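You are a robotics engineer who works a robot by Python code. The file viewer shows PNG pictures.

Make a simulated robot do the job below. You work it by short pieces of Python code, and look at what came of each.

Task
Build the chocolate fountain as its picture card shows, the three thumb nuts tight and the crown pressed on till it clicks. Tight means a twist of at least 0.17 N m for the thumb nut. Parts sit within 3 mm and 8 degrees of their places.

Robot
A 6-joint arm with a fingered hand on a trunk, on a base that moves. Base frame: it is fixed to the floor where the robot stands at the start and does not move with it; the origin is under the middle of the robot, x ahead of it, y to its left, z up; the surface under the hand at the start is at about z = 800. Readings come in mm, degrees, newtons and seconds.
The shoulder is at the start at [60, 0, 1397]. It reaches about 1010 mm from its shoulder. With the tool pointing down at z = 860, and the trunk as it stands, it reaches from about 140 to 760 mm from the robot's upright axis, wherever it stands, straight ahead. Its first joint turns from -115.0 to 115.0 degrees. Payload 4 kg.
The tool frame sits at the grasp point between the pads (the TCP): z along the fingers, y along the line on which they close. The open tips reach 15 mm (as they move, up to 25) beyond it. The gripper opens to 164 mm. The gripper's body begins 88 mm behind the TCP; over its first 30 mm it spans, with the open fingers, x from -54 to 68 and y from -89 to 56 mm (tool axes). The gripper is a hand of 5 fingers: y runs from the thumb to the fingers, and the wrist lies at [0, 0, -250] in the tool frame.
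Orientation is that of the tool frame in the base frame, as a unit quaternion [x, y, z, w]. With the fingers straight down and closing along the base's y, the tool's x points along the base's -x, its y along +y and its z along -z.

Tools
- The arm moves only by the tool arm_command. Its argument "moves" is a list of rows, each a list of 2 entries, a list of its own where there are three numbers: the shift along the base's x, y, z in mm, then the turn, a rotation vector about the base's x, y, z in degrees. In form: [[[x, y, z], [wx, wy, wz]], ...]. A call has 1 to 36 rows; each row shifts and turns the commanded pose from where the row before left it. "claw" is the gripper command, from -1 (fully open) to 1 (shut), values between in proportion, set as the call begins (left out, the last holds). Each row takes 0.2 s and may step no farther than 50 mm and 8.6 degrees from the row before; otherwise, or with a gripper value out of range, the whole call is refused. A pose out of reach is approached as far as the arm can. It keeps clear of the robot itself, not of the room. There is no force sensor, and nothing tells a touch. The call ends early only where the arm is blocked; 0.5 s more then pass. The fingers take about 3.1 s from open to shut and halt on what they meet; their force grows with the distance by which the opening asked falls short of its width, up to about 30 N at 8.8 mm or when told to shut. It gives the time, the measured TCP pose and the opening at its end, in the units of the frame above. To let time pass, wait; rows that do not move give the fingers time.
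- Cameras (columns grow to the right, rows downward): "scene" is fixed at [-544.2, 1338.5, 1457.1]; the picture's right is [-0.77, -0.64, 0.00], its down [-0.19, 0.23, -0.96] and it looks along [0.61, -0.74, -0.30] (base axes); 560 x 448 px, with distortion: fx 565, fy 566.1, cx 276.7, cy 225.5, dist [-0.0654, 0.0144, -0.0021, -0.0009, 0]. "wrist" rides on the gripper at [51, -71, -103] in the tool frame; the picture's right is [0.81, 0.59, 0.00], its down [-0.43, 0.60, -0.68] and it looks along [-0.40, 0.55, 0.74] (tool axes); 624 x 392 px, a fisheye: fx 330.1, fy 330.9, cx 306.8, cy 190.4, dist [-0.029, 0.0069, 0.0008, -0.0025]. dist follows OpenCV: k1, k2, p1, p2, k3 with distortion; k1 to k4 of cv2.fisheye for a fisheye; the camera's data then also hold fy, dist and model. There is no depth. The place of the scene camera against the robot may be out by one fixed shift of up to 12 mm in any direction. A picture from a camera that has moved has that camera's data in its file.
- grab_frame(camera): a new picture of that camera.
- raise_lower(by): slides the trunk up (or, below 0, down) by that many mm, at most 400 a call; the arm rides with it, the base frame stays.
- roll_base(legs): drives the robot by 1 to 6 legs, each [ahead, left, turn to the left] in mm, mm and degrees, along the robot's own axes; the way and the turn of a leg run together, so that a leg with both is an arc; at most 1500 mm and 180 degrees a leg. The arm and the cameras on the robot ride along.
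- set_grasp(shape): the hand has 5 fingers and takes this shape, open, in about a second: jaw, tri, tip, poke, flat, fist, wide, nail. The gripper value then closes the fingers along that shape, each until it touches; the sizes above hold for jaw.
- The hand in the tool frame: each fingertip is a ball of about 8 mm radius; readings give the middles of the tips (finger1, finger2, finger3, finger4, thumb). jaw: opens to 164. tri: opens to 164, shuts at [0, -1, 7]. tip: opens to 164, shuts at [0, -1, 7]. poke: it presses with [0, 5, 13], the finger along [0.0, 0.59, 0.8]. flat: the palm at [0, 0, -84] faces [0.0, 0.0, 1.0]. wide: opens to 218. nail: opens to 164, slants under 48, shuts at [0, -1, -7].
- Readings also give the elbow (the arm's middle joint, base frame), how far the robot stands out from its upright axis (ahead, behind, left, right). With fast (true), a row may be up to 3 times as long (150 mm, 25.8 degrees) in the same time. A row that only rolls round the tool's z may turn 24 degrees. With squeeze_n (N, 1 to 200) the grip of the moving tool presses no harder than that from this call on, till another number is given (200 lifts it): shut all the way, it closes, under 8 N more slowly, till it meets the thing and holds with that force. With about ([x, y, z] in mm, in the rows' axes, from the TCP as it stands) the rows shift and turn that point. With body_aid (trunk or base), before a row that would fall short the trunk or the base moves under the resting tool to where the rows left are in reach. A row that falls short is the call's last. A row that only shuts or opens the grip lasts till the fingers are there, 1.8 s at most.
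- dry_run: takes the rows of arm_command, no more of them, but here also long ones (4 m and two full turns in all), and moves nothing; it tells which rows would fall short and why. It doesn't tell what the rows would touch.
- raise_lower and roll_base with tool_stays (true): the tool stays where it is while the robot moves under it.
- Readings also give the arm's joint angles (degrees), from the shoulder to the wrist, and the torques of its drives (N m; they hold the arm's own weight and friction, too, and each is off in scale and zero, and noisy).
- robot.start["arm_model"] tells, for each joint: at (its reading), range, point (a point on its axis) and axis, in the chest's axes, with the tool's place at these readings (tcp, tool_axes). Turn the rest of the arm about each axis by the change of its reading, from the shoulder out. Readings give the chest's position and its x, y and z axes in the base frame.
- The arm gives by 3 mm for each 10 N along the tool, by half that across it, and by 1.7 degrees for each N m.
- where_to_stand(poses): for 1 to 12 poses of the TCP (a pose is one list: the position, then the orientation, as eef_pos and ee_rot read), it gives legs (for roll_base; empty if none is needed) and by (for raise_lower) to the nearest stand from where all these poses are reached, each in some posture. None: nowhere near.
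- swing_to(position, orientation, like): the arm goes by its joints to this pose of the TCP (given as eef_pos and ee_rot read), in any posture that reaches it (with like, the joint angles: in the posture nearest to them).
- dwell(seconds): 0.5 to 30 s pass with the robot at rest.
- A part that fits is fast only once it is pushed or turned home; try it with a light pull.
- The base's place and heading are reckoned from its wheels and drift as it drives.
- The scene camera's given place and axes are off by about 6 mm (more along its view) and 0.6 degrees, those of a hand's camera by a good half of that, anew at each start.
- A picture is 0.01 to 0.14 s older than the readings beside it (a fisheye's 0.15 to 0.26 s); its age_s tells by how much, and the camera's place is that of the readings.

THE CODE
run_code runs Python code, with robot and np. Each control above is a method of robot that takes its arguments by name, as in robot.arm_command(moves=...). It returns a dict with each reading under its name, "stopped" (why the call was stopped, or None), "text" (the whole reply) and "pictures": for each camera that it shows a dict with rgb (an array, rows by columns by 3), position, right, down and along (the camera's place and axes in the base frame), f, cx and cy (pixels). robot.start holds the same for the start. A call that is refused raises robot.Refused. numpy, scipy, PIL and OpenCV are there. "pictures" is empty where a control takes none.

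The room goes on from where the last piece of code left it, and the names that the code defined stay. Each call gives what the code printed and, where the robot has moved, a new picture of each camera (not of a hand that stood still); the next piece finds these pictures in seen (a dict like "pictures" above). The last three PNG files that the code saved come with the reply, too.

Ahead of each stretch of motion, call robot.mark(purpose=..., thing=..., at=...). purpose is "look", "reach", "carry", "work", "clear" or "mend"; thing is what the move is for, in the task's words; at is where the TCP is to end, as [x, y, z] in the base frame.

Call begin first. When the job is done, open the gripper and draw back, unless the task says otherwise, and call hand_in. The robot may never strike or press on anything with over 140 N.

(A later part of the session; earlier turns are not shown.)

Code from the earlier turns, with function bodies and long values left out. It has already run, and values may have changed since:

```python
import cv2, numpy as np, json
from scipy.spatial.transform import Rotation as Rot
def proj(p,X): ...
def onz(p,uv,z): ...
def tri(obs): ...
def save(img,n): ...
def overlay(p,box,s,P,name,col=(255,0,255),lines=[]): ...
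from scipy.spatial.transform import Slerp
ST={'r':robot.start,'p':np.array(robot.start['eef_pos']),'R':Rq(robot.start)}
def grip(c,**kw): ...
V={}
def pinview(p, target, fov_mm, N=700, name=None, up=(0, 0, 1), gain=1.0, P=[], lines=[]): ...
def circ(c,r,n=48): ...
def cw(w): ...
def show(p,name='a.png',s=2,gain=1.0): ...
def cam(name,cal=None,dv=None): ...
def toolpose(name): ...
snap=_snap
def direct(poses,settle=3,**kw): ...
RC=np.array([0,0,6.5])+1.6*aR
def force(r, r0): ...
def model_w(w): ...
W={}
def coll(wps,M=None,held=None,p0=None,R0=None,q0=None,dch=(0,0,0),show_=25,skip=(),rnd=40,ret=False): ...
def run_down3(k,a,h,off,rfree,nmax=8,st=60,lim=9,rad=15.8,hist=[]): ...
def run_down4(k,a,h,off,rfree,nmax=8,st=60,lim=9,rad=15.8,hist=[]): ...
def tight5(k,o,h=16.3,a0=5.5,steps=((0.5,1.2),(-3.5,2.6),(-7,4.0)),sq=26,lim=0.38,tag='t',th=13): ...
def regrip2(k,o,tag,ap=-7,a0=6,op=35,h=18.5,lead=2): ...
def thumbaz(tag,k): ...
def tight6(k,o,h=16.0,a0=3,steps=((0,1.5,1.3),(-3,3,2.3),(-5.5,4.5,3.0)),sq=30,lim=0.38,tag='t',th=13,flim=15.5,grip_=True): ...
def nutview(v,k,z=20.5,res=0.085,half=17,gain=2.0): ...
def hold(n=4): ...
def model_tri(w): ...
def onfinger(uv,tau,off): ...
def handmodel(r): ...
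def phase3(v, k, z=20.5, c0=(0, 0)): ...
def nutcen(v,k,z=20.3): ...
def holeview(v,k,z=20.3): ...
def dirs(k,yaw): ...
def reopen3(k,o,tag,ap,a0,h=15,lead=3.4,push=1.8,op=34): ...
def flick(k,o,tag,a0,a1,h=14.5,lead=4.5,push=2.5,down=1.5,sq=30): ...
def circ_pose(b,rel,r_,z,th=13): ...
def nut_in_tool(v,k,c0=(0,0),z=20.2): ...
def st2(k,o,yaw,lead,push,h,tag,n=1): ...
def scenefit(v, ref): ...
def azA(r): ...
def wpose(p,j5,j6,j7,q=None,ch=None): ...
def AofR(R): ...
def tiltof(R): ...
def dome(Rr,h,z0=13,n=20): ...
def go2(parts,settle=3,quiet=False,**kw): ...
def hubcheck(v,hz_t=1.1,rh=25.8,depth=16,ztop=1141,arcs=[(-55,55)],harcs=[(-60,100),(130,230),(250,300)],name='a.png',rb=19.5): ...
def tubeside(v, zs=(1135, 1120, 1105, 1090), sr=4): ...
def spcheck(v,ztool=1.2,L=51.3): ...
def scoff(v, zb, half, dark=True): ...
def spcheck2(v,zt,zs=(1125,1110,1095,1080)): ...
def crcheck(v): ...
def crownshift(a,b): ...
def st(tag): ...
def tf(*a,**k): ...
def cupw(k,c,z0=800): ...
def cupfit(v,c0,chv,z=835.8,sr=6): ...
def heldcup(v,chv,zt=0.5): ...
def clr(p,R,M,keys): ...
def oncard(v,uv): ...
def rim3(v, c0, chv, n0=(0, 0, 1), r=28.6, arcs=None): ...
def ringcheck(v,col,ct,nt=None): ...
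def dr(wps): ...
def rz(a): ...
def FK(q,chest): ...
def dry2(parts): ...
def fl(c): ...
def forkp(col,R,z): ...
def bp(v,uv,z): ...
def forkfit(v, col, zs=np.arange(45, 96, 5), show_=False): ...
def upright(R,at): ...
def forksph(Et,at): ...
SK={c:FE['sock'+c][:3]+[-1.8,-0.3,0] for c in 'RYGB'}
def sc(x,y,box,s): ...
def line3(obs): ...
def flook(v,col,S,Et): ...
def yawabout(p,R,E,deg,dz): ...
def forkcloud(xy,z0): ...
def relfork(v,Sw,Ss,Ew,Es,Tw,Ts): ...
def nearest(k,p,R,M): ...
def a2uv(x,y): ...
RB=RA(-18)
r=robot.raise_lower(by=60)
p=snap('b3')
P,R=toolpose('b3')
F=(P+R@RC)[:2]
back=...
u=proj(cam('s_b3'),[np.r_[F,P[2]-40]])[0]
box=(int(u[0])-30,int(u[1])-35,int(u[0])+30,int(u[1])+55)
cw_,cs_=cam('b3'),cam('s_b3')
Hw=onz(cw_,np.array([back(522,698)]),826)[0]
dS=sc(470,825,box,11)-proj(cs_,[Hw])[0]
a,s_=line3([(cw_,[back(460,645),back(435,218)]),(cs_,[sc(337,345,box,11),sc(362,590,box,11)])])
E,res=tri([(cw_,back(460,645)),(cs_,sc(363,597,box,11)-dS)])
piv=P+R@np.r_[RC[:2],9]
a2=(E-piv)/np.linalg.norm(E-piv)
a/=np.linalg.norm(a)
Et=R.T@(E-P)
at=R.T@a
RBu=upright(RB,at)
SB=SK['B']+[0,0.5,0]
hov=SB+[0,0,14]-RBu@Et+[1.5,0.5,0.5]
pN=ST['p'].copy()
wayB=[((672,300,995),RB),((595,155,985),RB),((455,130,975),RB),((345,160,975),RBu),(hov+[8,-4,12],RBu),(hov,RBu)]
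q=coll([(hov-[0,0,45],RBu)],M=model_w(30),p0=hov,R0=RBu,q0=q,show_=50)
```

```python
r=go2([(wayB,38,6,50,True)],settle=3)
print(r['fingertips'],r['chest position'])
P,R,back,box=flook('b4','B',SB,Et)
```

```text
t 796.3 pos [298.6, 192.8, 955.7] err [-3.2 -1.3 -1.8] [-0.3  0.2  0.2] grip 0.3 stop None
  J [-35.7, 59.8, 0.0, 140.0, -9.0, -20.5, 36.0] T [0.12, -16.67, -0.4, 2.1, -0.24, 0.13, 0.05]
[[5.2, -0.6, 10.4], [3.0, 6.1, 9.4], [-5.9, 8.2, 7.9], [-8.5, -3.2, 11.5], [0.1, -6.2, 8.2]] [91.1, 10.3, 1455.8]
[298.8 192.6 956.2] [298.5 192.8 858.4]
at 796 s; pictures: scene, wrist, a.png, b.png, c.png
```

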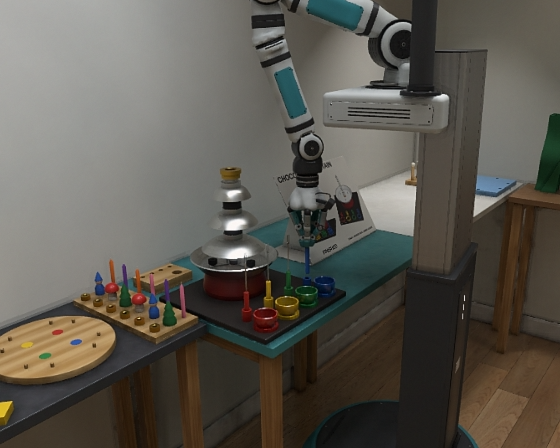

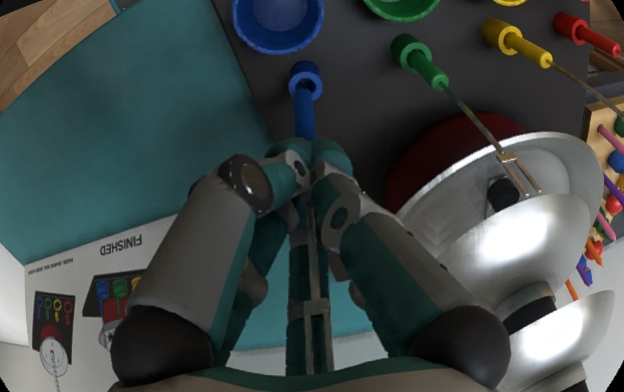

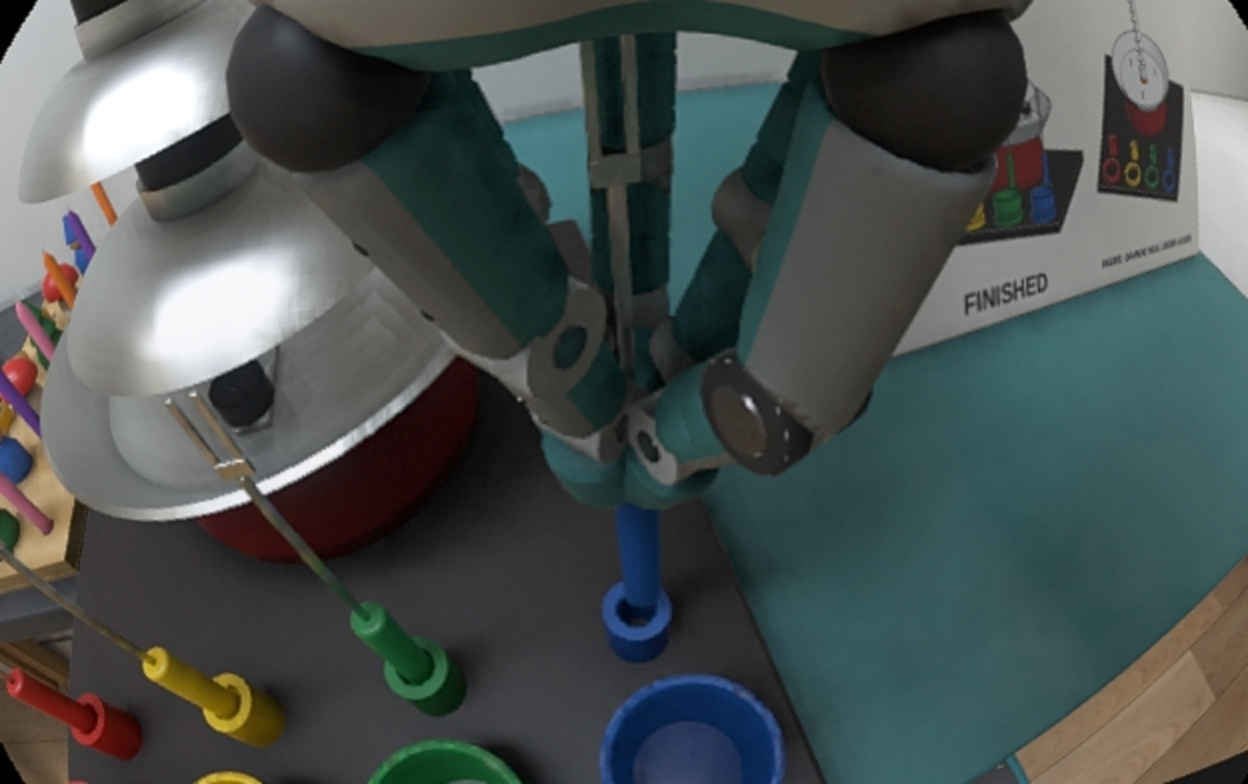

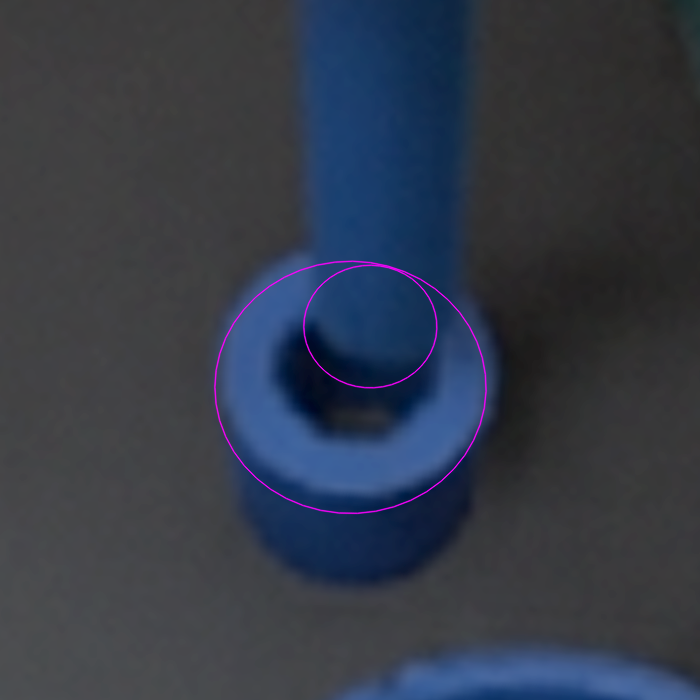

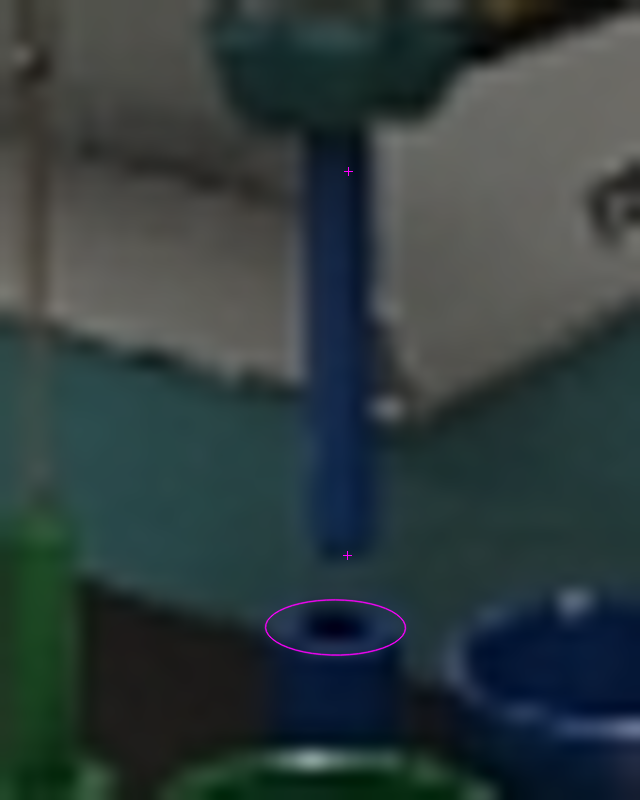

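```python
S_,E_,a=relfork('b4',back(357,369),sc(335,627,box,16),back(386,312),sc(344,550,box,16),a2uv(616,186),sc(338,140,box,16))
piv=P+R@np.r_[RC[:2],9]; print((E_-piv)/90)
```

```text
S [301.3 193.1 845.3] E-S [-0.7 -2.  13.7] [array([0.4, 0.3]), array([0.1, 0. ])] axis [-0.015 -0.007 -1.   ] 0.9 0.62
[ 0.00629444 -0.0153795  -0.97951886]
at 796 s; pictures: none, as the robot has not moved
```

```python
P,R=toolpose('b4'); Et=R.T@(E_-P)
p1=ST['p']+[0.5,1.6,-9]
r=go2([([(p1,ST['R'])],6,3,5,True)],settle=3)
P,R,back,box=flook('b5','B',S_,Et)
```

```text
t 797.4 pos [299.5, 194.4, 949.1] err [-2.8 -1.3  0.6] [-0.3  0.2  0.2] grip 0.3 stop None
  J [-35.7, 61.2, 0.0, 138.8, -9.0, -20.7, 35.9] T [-0.29, -17.1, -0.52, 2.17, -0.08, -0.05, 0.05]
[300. 193. 948.] [301.6 191.5 850.8]
at 797 s; pictures: scene, wrist, a.png, b.png, c.png
```

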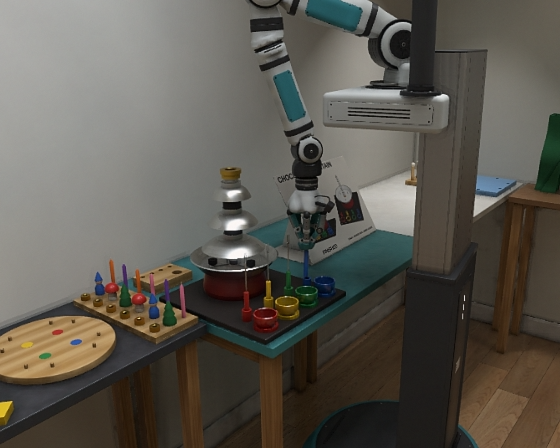

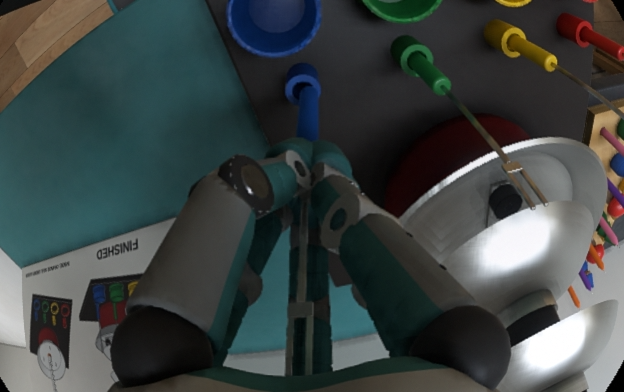

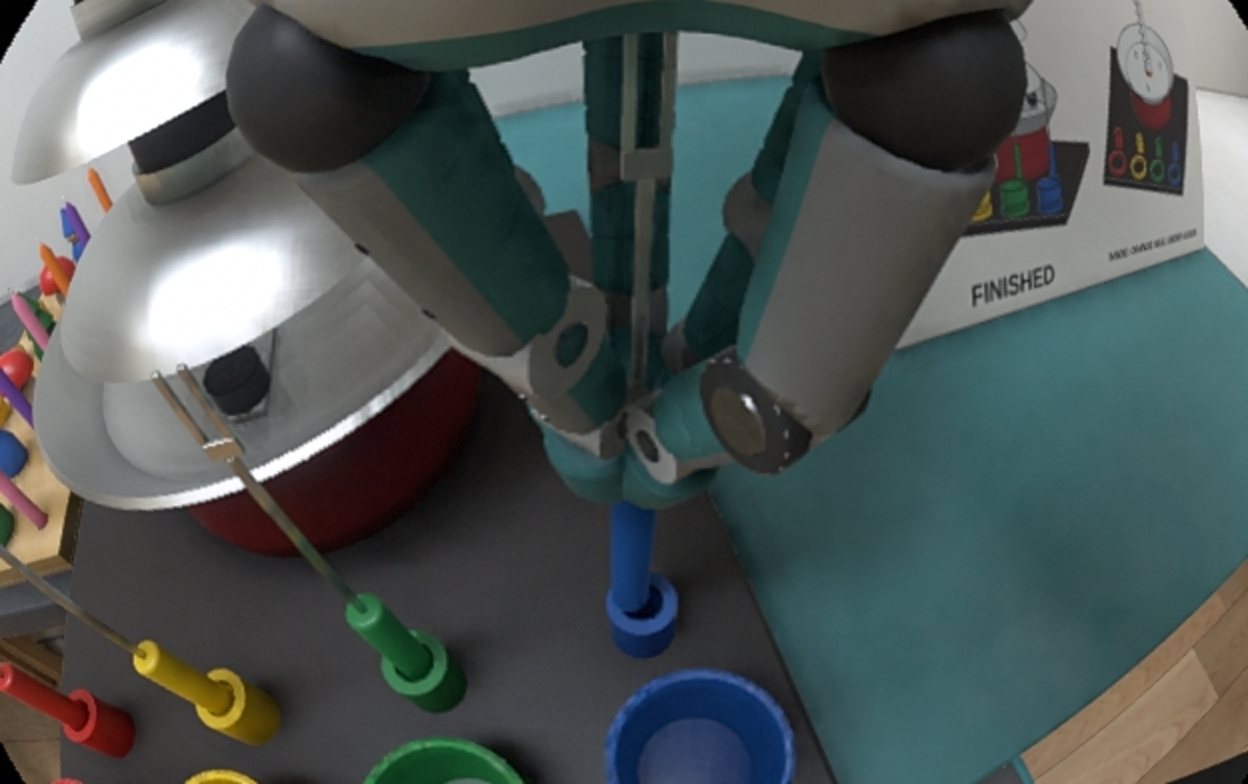

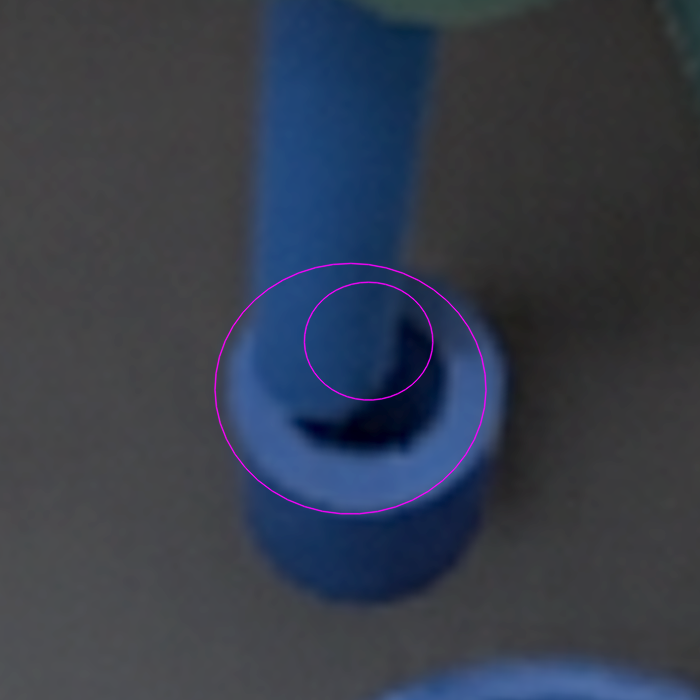

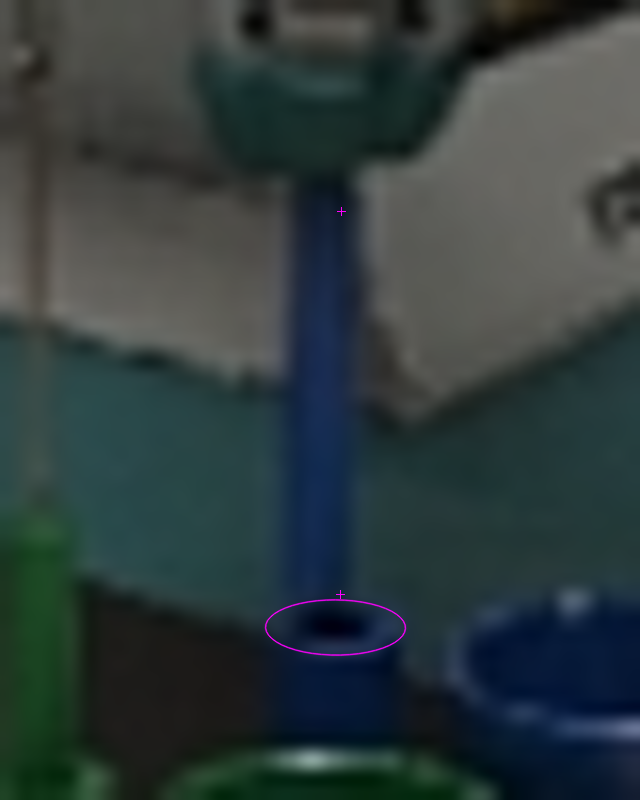

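```python
print(ST['r']['fingertips'])
P,R,back,box=flook('b6','B',S_,Et)
print(np.abs(V['b6']['rgb'].astype(float)-V['b5']['rgb'])[80:140,290:330].mean(), V['b6']['r'].get('fingertips'))
S2,E_,a=relfork('b6',back(366,384),sc(335,627,box,16),back(321,356),sc(317,596,box,16),a2uv(645,181),sc(326,190,box,16))
```

```text
[[5.0, -0.1, 9.0], [2.4, 6.4, 9.7], [-5.9, 8.2, 7.9], [-7.4, -3.1, 10.9], [0.4, -6.0, 7.0]]
[300. 193. 948.] [301.6 191.5 850.8]
1.27 [[5.0, -0.1, 9.0], [2.4, 6.4, 9.7], [-5.9, 8.2, 7.9], [-7.4, -3.1, 10.9], [0.4, -6.0, 7.0]]
S [301.1 191.7 845.3] E-S [0.9 4.  6.9] [array([0.2, 0. ]), array([ 0., -0.])] axis [-0.017  0.055 -0.998] 3.3 0.56
at 797 s; pictures: a.png, b.png, c.png
```

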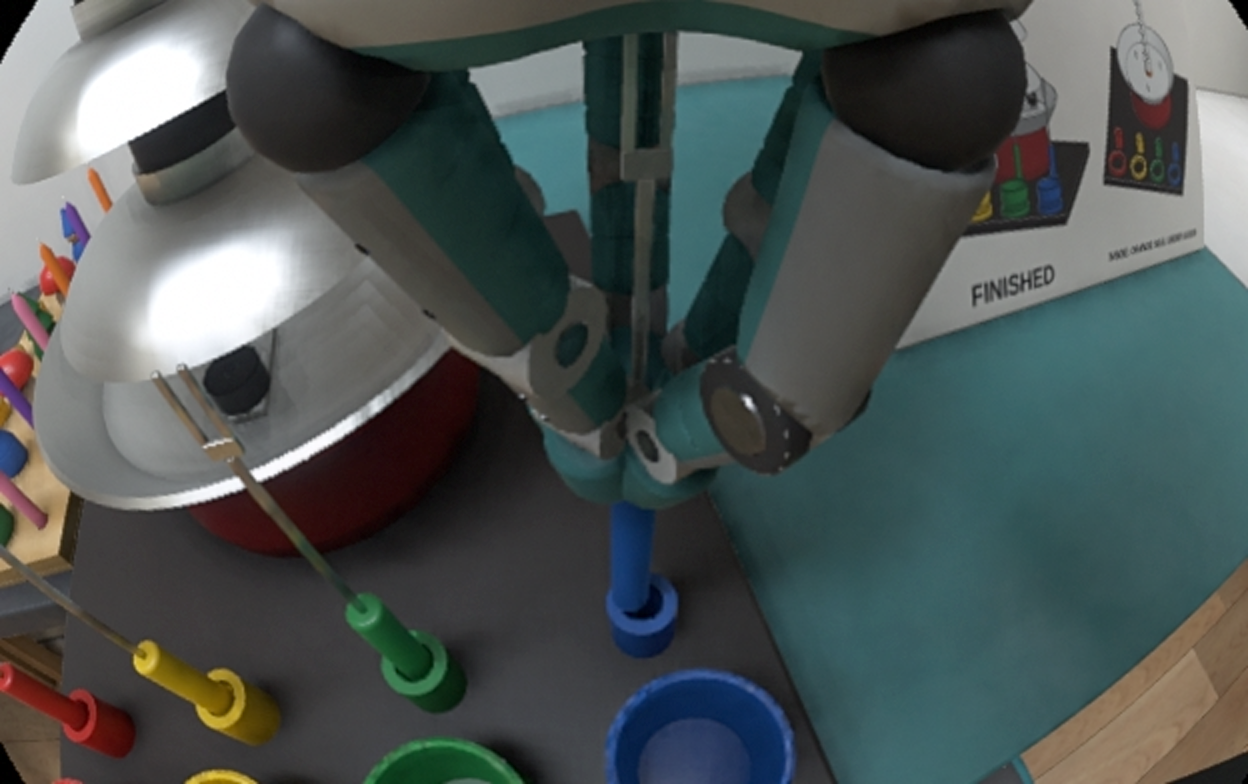

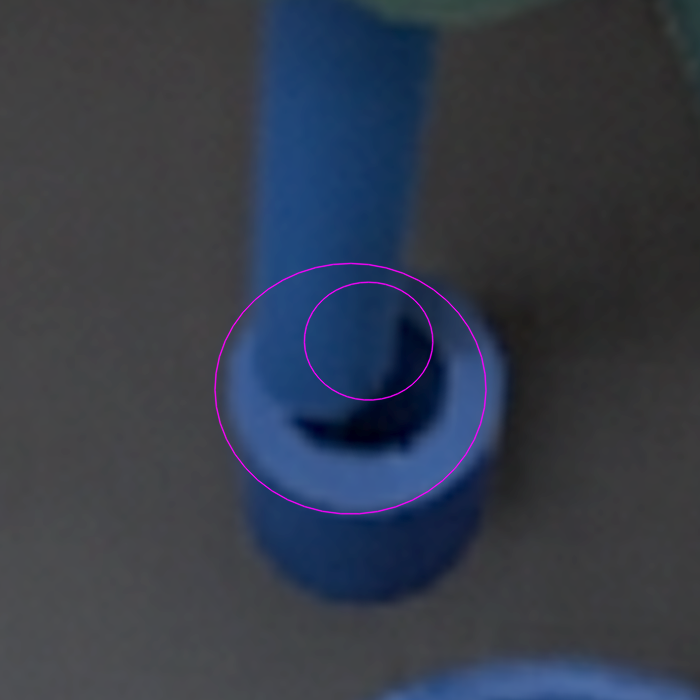

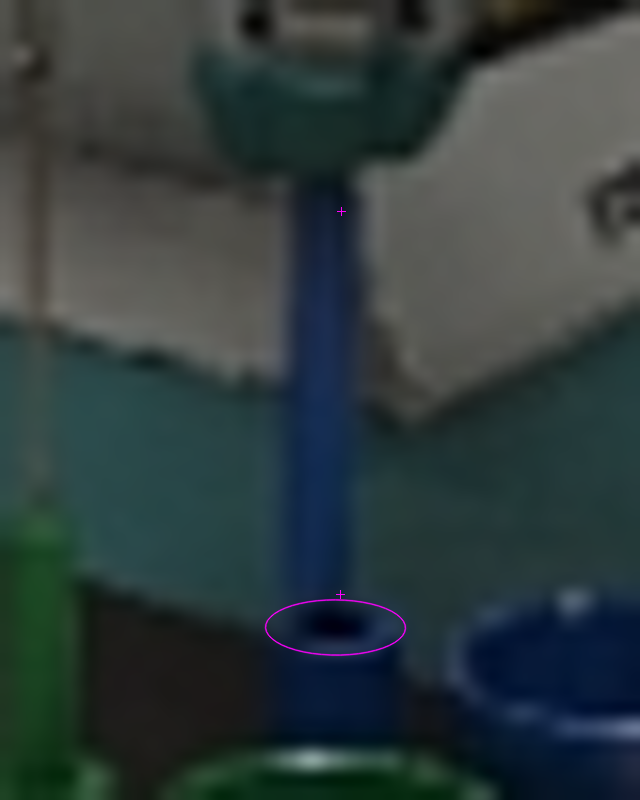

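```python
P,R=toolpose('b6'); Et=R.T@(E_-P); at=R.T@a
p0,R0=ST['p'].copy(),ST['R'].copy(); Ecmd=p0+R0@Et
Ru=Slerp([0,1],Rot.from_matrix([R0,upright(R0,at)]))(0.75).as_matrix()
p1=Ecmd-Ru@Et+[-0.7,-3.7,-3.5]; print(p1-p0,tiltof(Ru))
r=go2([([(p1,Ru)],6,1.3,5,True)],settle=3)
print(r['fingertips'])
P,R,back,box=flook('b7','B',S2,Et)
```

```text
[-1.68503678  0.52178216 -3.48488421] (np.float64(1.2276642037188794), np.float64(-3.8873973119649974))
t 798.6 pos [297.5, 194.4, 944.9] err [-3.1 -1.8 -0.1] [ 0.1 -0.1  0.3] grip 0.3 stop None
  J [-38.5, 61.6, 0.0, 137.8, -3.3, -18.8, 33.4] T [0.02, -16.82, -0.33, 1.84, -0.05, 0.13, 0.14]
[[4.0, -0.5, 8.8], [1.4, 8.0, 9.6], [-6.5, 7.1, 8.0], [-9.2, -3.9, 11.3], [-0.4, -7.5, 8.2]]
[297.1 194.  944. ] [300.3 192.8 848.3]
at 799 s; pictures: scene, wrist, a.png, b.png, c.png
```

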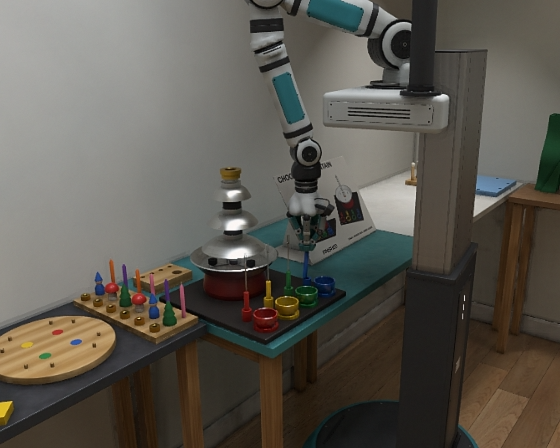

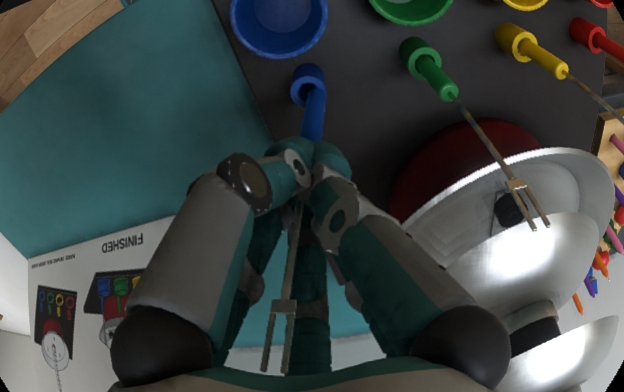

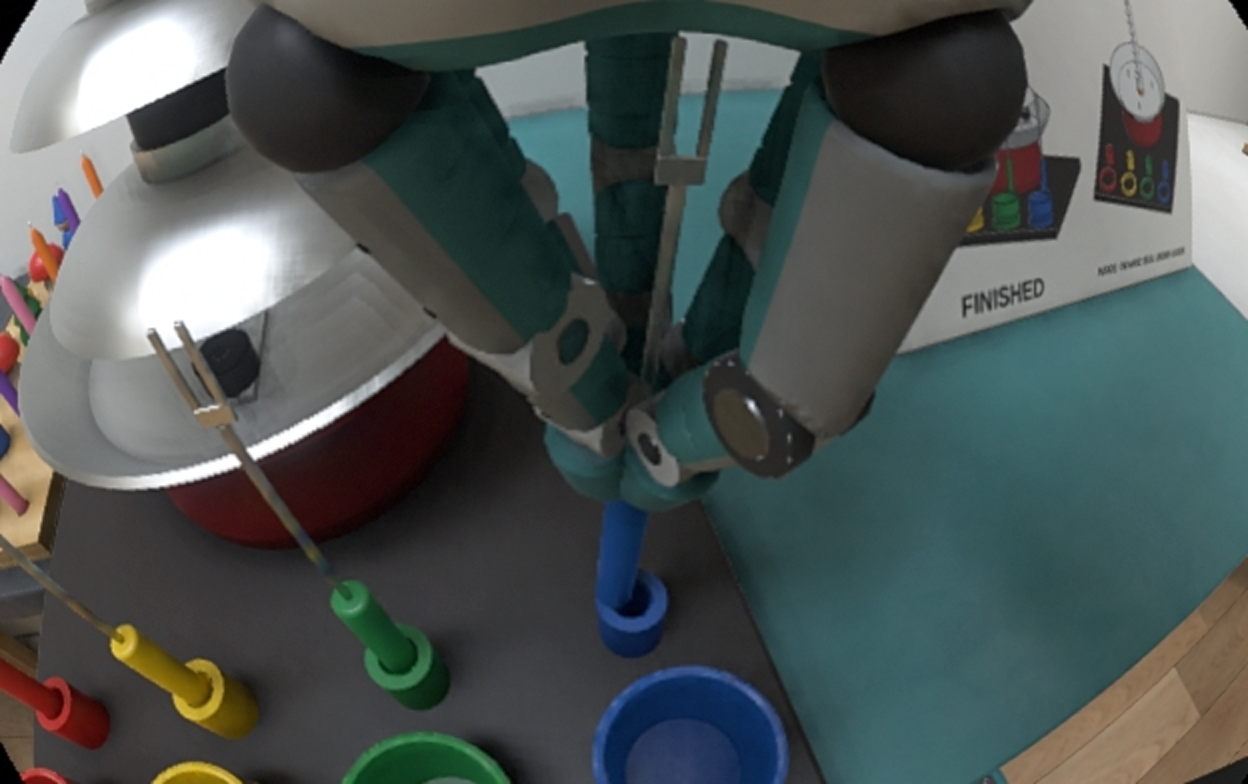

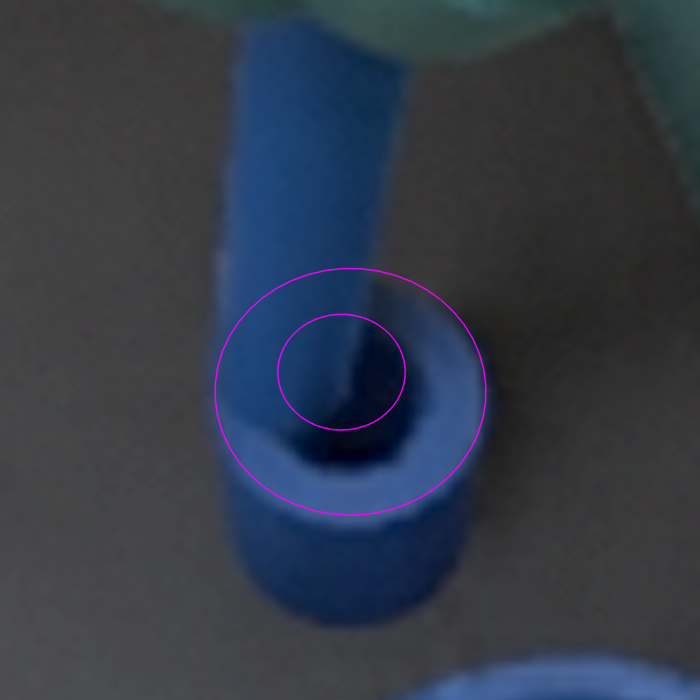

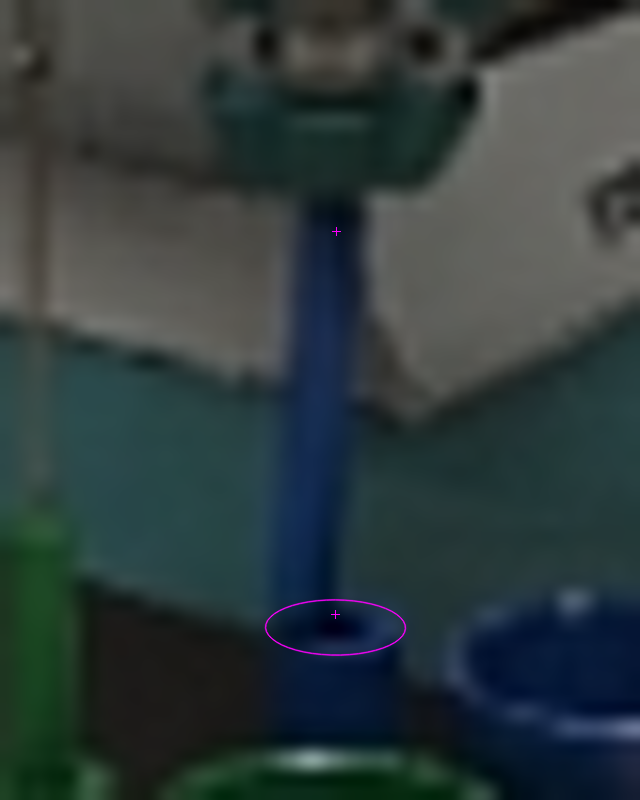

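```python
Eprev=Et.copy()
S3,E_,a=relfork('b7',back(344,400),sc(335,627,box,16),back(281,378),sc(303,612,box,16),a2uv(677,186),sc(333,215,box,16))
P,R=toolpose('b7'); Et=R.T@(E_-P); at=R.T@a; print(Et,Eprev,R@(Et-Eprev),at)
overlay(cam('s_b7'),box,16,[],'c.png')
im=cv2.resize(cam('s_b7')['rgb'][box[1]+20:box[3],box[0]+5:box[2]-5],None,fx=24,fy=24,interpolation=cv2.INTER_CUBIC)
save(np.clip(255*(im/255.*2.2)**0.8,0,255).astype(np.uint8),'c.png')
```

```text
S [300.2 192.6 845.3] E-S [2.5 5.3 3.9] [array([0.5, 0.4]), array([0.1, 0. ])] axis [ 0.03   0.077 -0.997] 4.7 0.5
[ 1.29748509  8.3402594  94.73687369] [-2.82887358  4.55923447 95.68366763] [2.32667419 5.09841213 0.90121312] [0.05660001 0.07204704 0.99579399]
at 799 s; pictures: c.png
```

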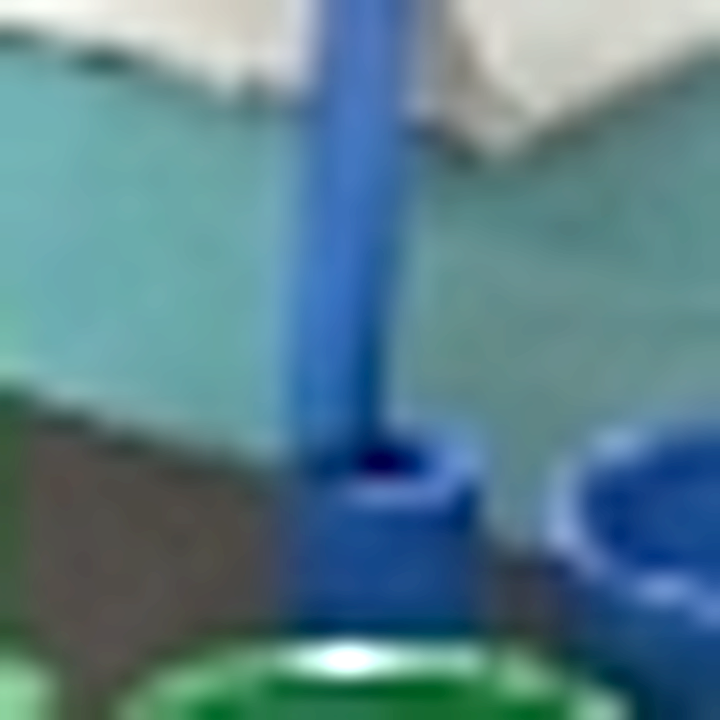

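```python
p0,R0=ST['p'].copy(),ST['R'].copy(); Ecmd=p0+R0@Et
Ru=upright(R0,at); d=np.array([-2.5-0.6,-5.3-1.5,0])
pe=Ecmd+d-Ru@Et; print(pe-p0,tiltof(Ru))
Rh=Slerp([0,1],Rot.from_matrix([R0,Ru]))(0.65).as_matrix()
poses=[(p0+0.65*(pe-p0),Rh),(pe+[0,0,-1],Ru),(pe+[0,0,-6],Ru),(pe+[0,0,-9],Ru)]
coll([(pe+[0,0,-33],Ru)],M=model_w(25),show_=40)
r0=ST['r']
r=direct(poses,settle=2)
print(force(r,r0),r['fingertips'])
P,R,back,box=flook('b8','B',S3,Et)
```

```text
[-0.26876349  0.57232721  0.14211966] (np.float64(5.256846864971423), np.float64(56.07772682391111))
end [-40.  67. 130.   2. -12.  30.] min [-40.  63. 130.  -2. -17.  30.] max [-39.  67. 136.   2. -12.  33.] step 1.8 err 0.0
  forkGs/hand 14 @[300, 197, 912]; bowl/hand 27 @[300, 197, 912]
t 800.1 pos [296.5, 195.4, 938.1] err [-3.9 -1.3  1.9] [0.1 0.  0.1] grip 0.3 stop None
  J [-40.2, 62.2, 0.0, 134.6, 1.7, -11.7, 30.5] T [-0.84, -15.28, -0.53, 1.76, -0.16, 0.21, 0.1]
[ 2.5 -1.2  5.2] [[6.2, -0.4, 10.0], [1.6, 6.3, 11.1], [-4.9, 6.8, 7.8], [-7.3, -3.1, 11.3], [-0.3, -6.2, 6.9]]
[297.  196.1 939.1] [299.6 192.9 844. ]
at 800 s; pictures: scene, wrist, a.png, b.png, c.png
```

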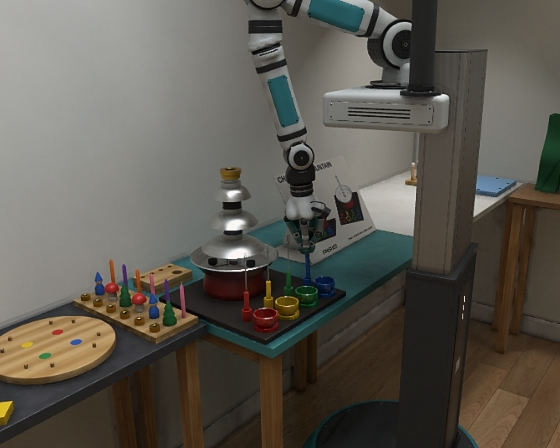

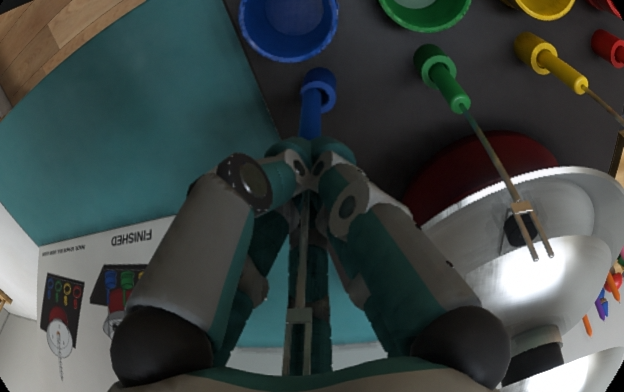

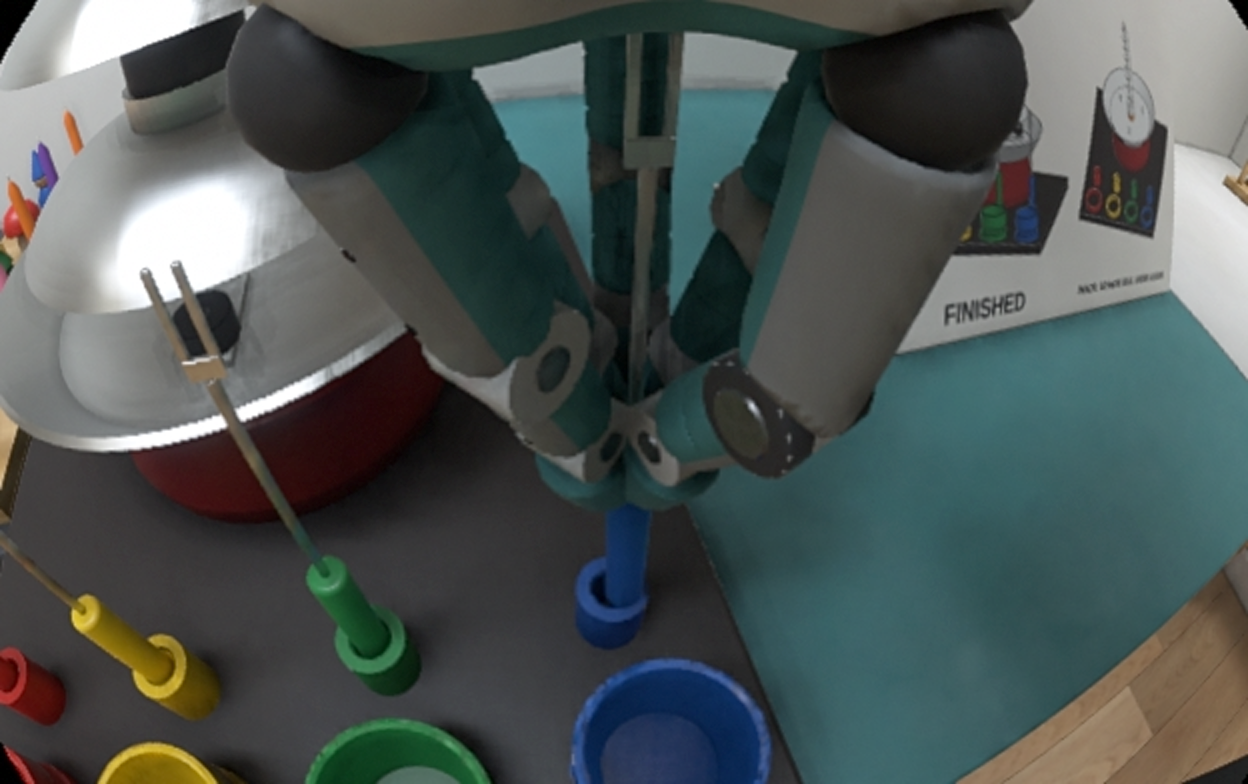

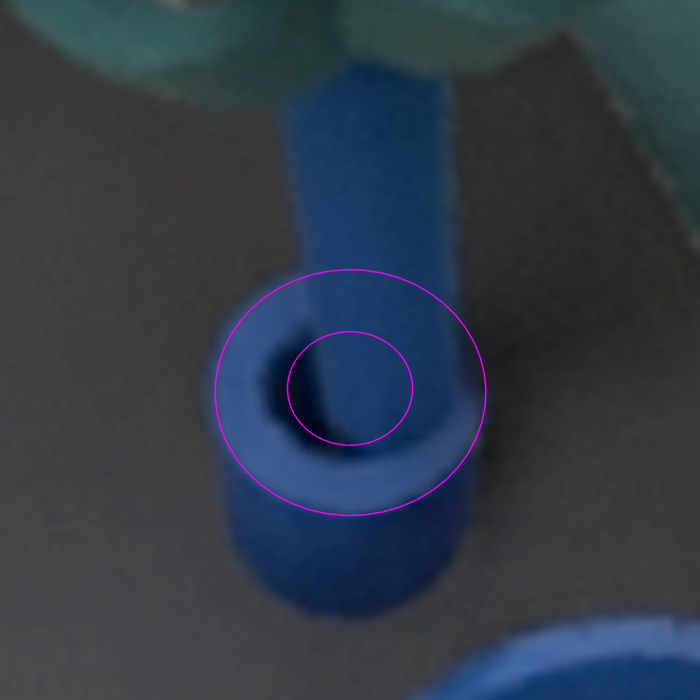

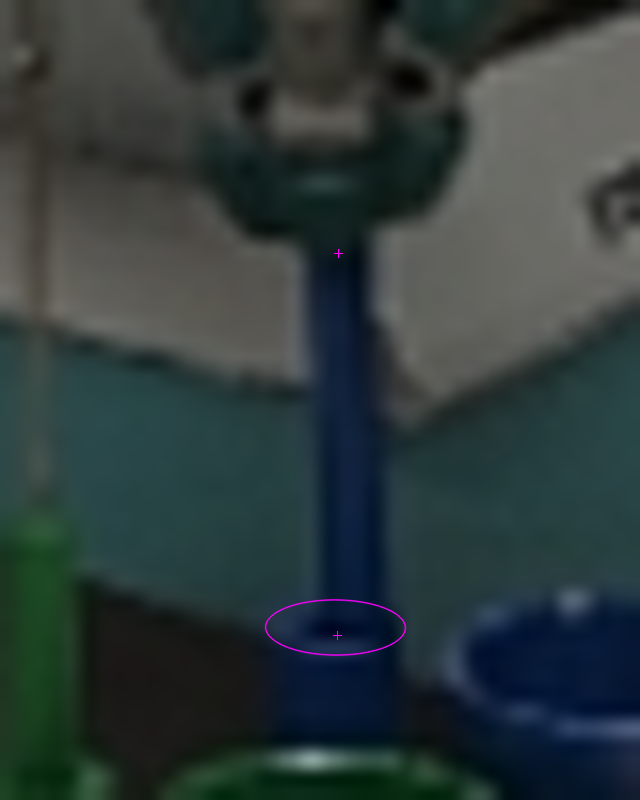

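```python
S4,E_,a=relfork('b8',back(343,391),sc(335,627,box,16),back(388,385),sc(355,624,box,16),a2uv(648,168),sc(338,260,box,16))
P,R=toolpose('b8'); Et=R.T@(E_-P); at=R.T@a; print(Et,at)
im=cv2.resize(cam('s_b8')['rgb'][box[1]+20:box[3],box[0]+5:box[2]-5],None,fx=24,fy=24,interpolation=cv2.INTER_CUBIC)
save(np.clip(255*(im/255.*2.2)**0.8,0,255).astype(np.uint8),'c.png')
im,back=pinview(cam('b8'),S4,36,720,'b.png',gain=1.8)
```

```text
S [300.3 193.2 845.3] E-S [-1.2 -3.9 -0.4] [array([-0.1, -0.2]), array([-0.1, -0. ])] axis [-0.023 -0.046 -0.999] 3.0 0.53
[-2.00485145  6.6812651  94.12712965] [0.0171026  0.03616437 0.9991995 ]
at 800 s; pictures: c.png, b.png
```

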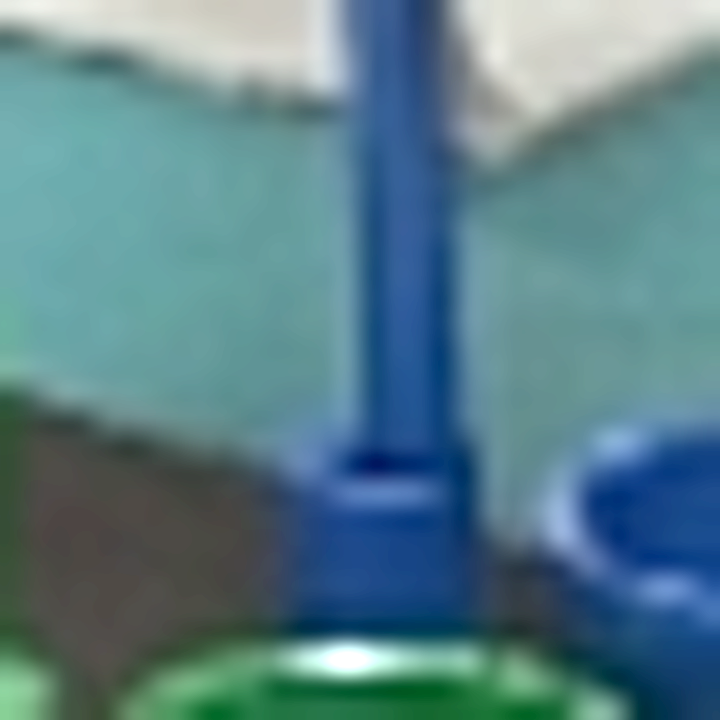

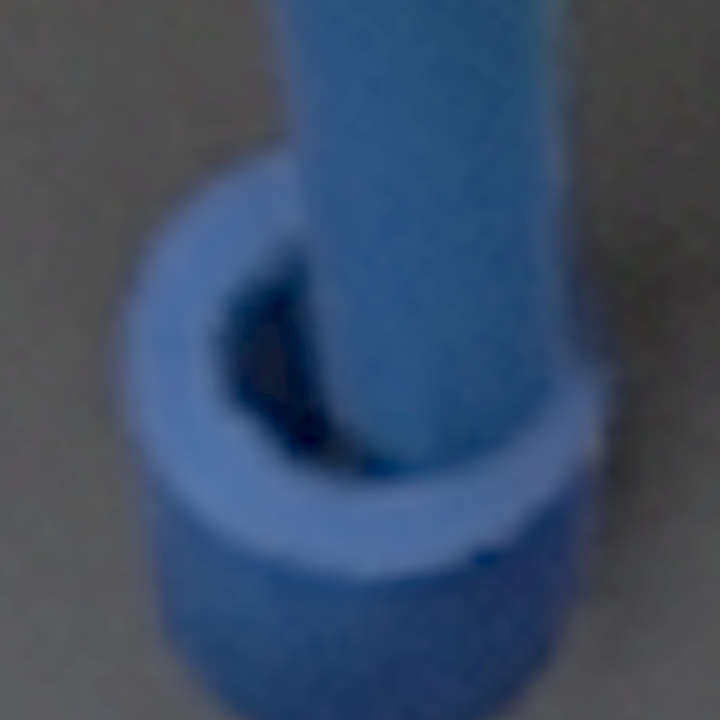

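```python
robot.mark(purpose='mend',thing='blue fork',at=np.round(ST['p']+[0,0,5],1).tolist())
p0,R0=ST['p'].copy(),ST['R'].copy(); Ecmd=p0+R0@Et
Ru=Slerp([0,1],Rot.from_matrix([R0,upright(R0,at)]))(0.8).as_matrix(); d=np.array([1.1,3.6,0])
pe=Ecmd+d-Ru@Et; print(pe-p0,tiltof(Ru))
poses=[(p0+[0,0,5],R0),(pe+[0,0,5.5],Ru)]
r0=ST['r']
r=direct(poses,settle=3)
print(force(r,r0),r['fingertips'])
P,R,back,box=flook('b9','B',S4,Et)
```

```text
[-0.56119408 -0.07125015  0.14955377] (np.float64(2.868803353955449), np.float64(47.92354792797908))
t 801.3 pos [297.5, 196.4, 942.1] err [-2.3 -0.3  0.3] [ 0.  -0.1  0.1] grip 0.3 stop None
  J [-39.8, 61.9, 0.0, 136.3, -0.6, -15.6, 32.3] T [-0.19, -17.69, -0.48, 1.82, -0.04, 0.24, -0.1]
[-1.9  1.  -8.2] [[5.2, 0.0, 10.5], [2.0, 6.9, 10.1], [-6.3, 6.5, 8.2], [-7.4, -3.0, 11.2], [-0.3, -6.2, 6.9]]
[295.2 195.3 942.7] [299.3 192.3 848.4]
at 801 s; pictures: scene, wrist, a.png, b.png, c.png
```

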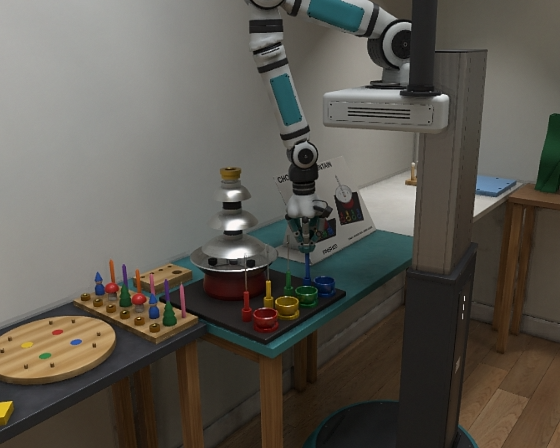

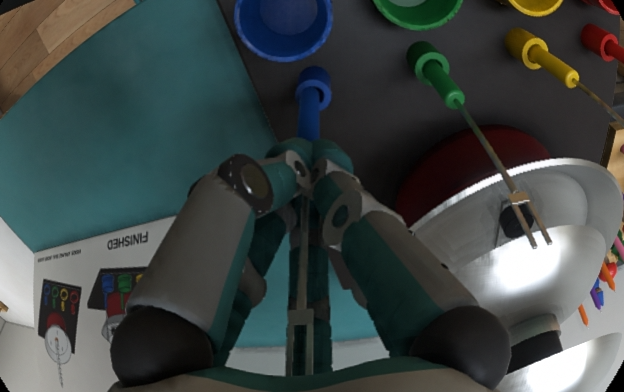

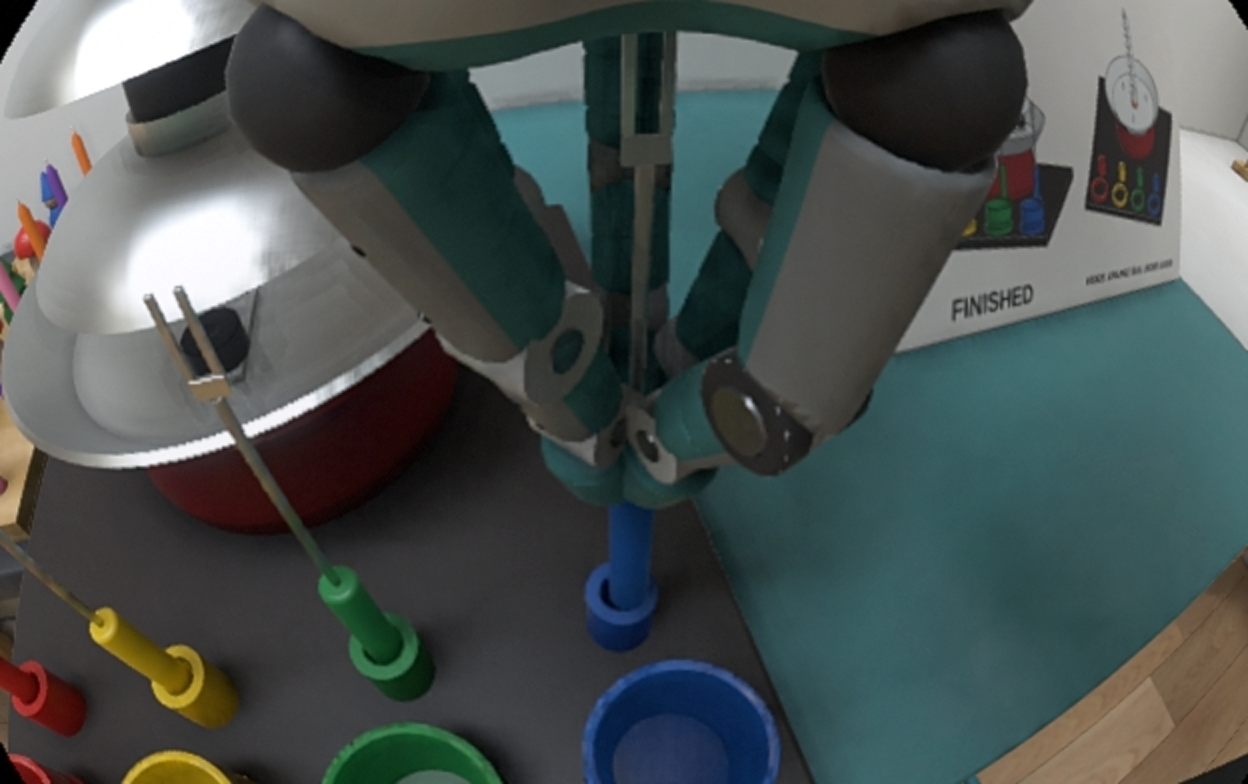

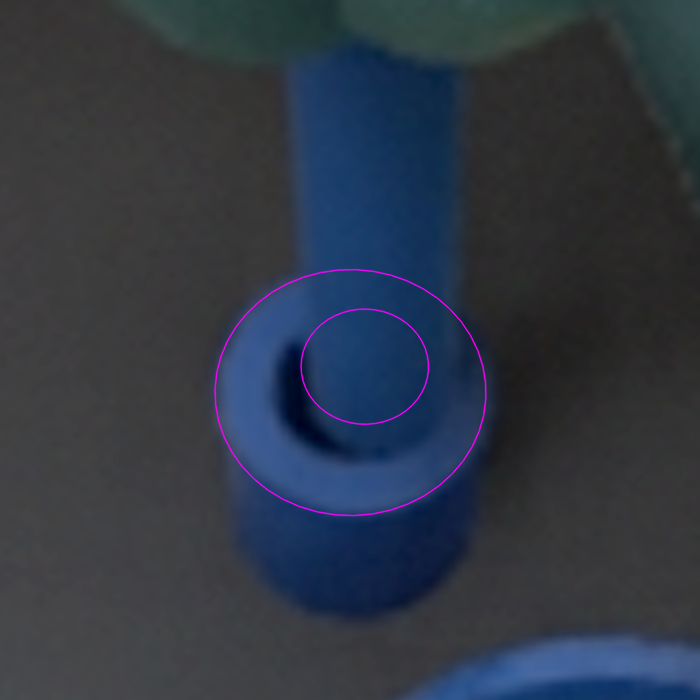

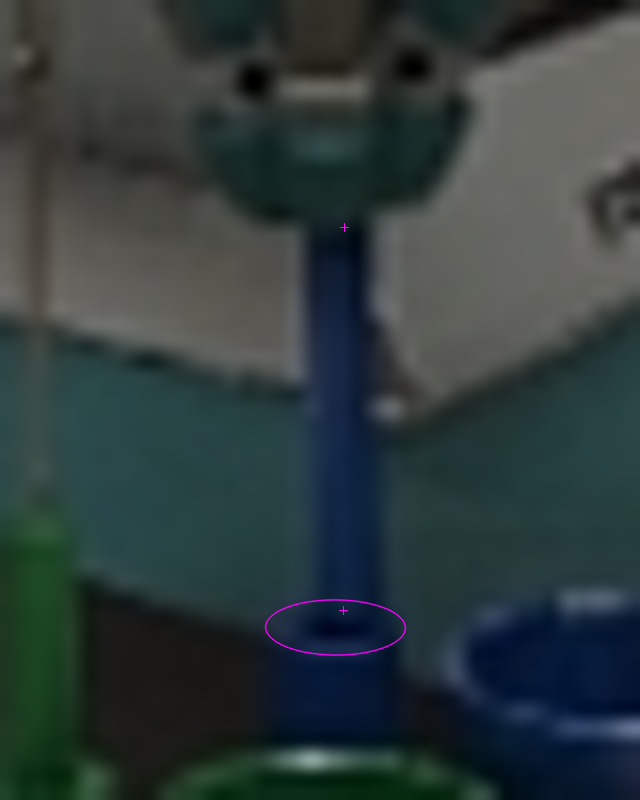

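```python
S5,E_,a=relfork('b9',back(353,391),sc(335,627,box,16),back(375,394),sc(349,612,box,16),a2uv(645,166),sc(338,240,box,16))
im,back2=pinview(cam('b9'),S5,36,720,'b.png',gain=1.8)
im=cv2.resize(cam('s_b9')['rgb'][box[1]+20:box[3],box[0]+5:box[2]-5],None,fx=24,fy=24,interpolation=cv2.INTER_CUBIC)
save(np.clip(255*(im/255.*2.2)**0.8,0,255).astype(np.uint8),'c.png')
```

```text
S [300.  193.  845.3] E-S [-2.2 -1.1  3. ] [array([0.2, 0. ]), array([ 0., -0.])] axis [-0.034 -0.005 -0.999] 2.0 0.55
at 801 s; pictures: b.png, c.png
```

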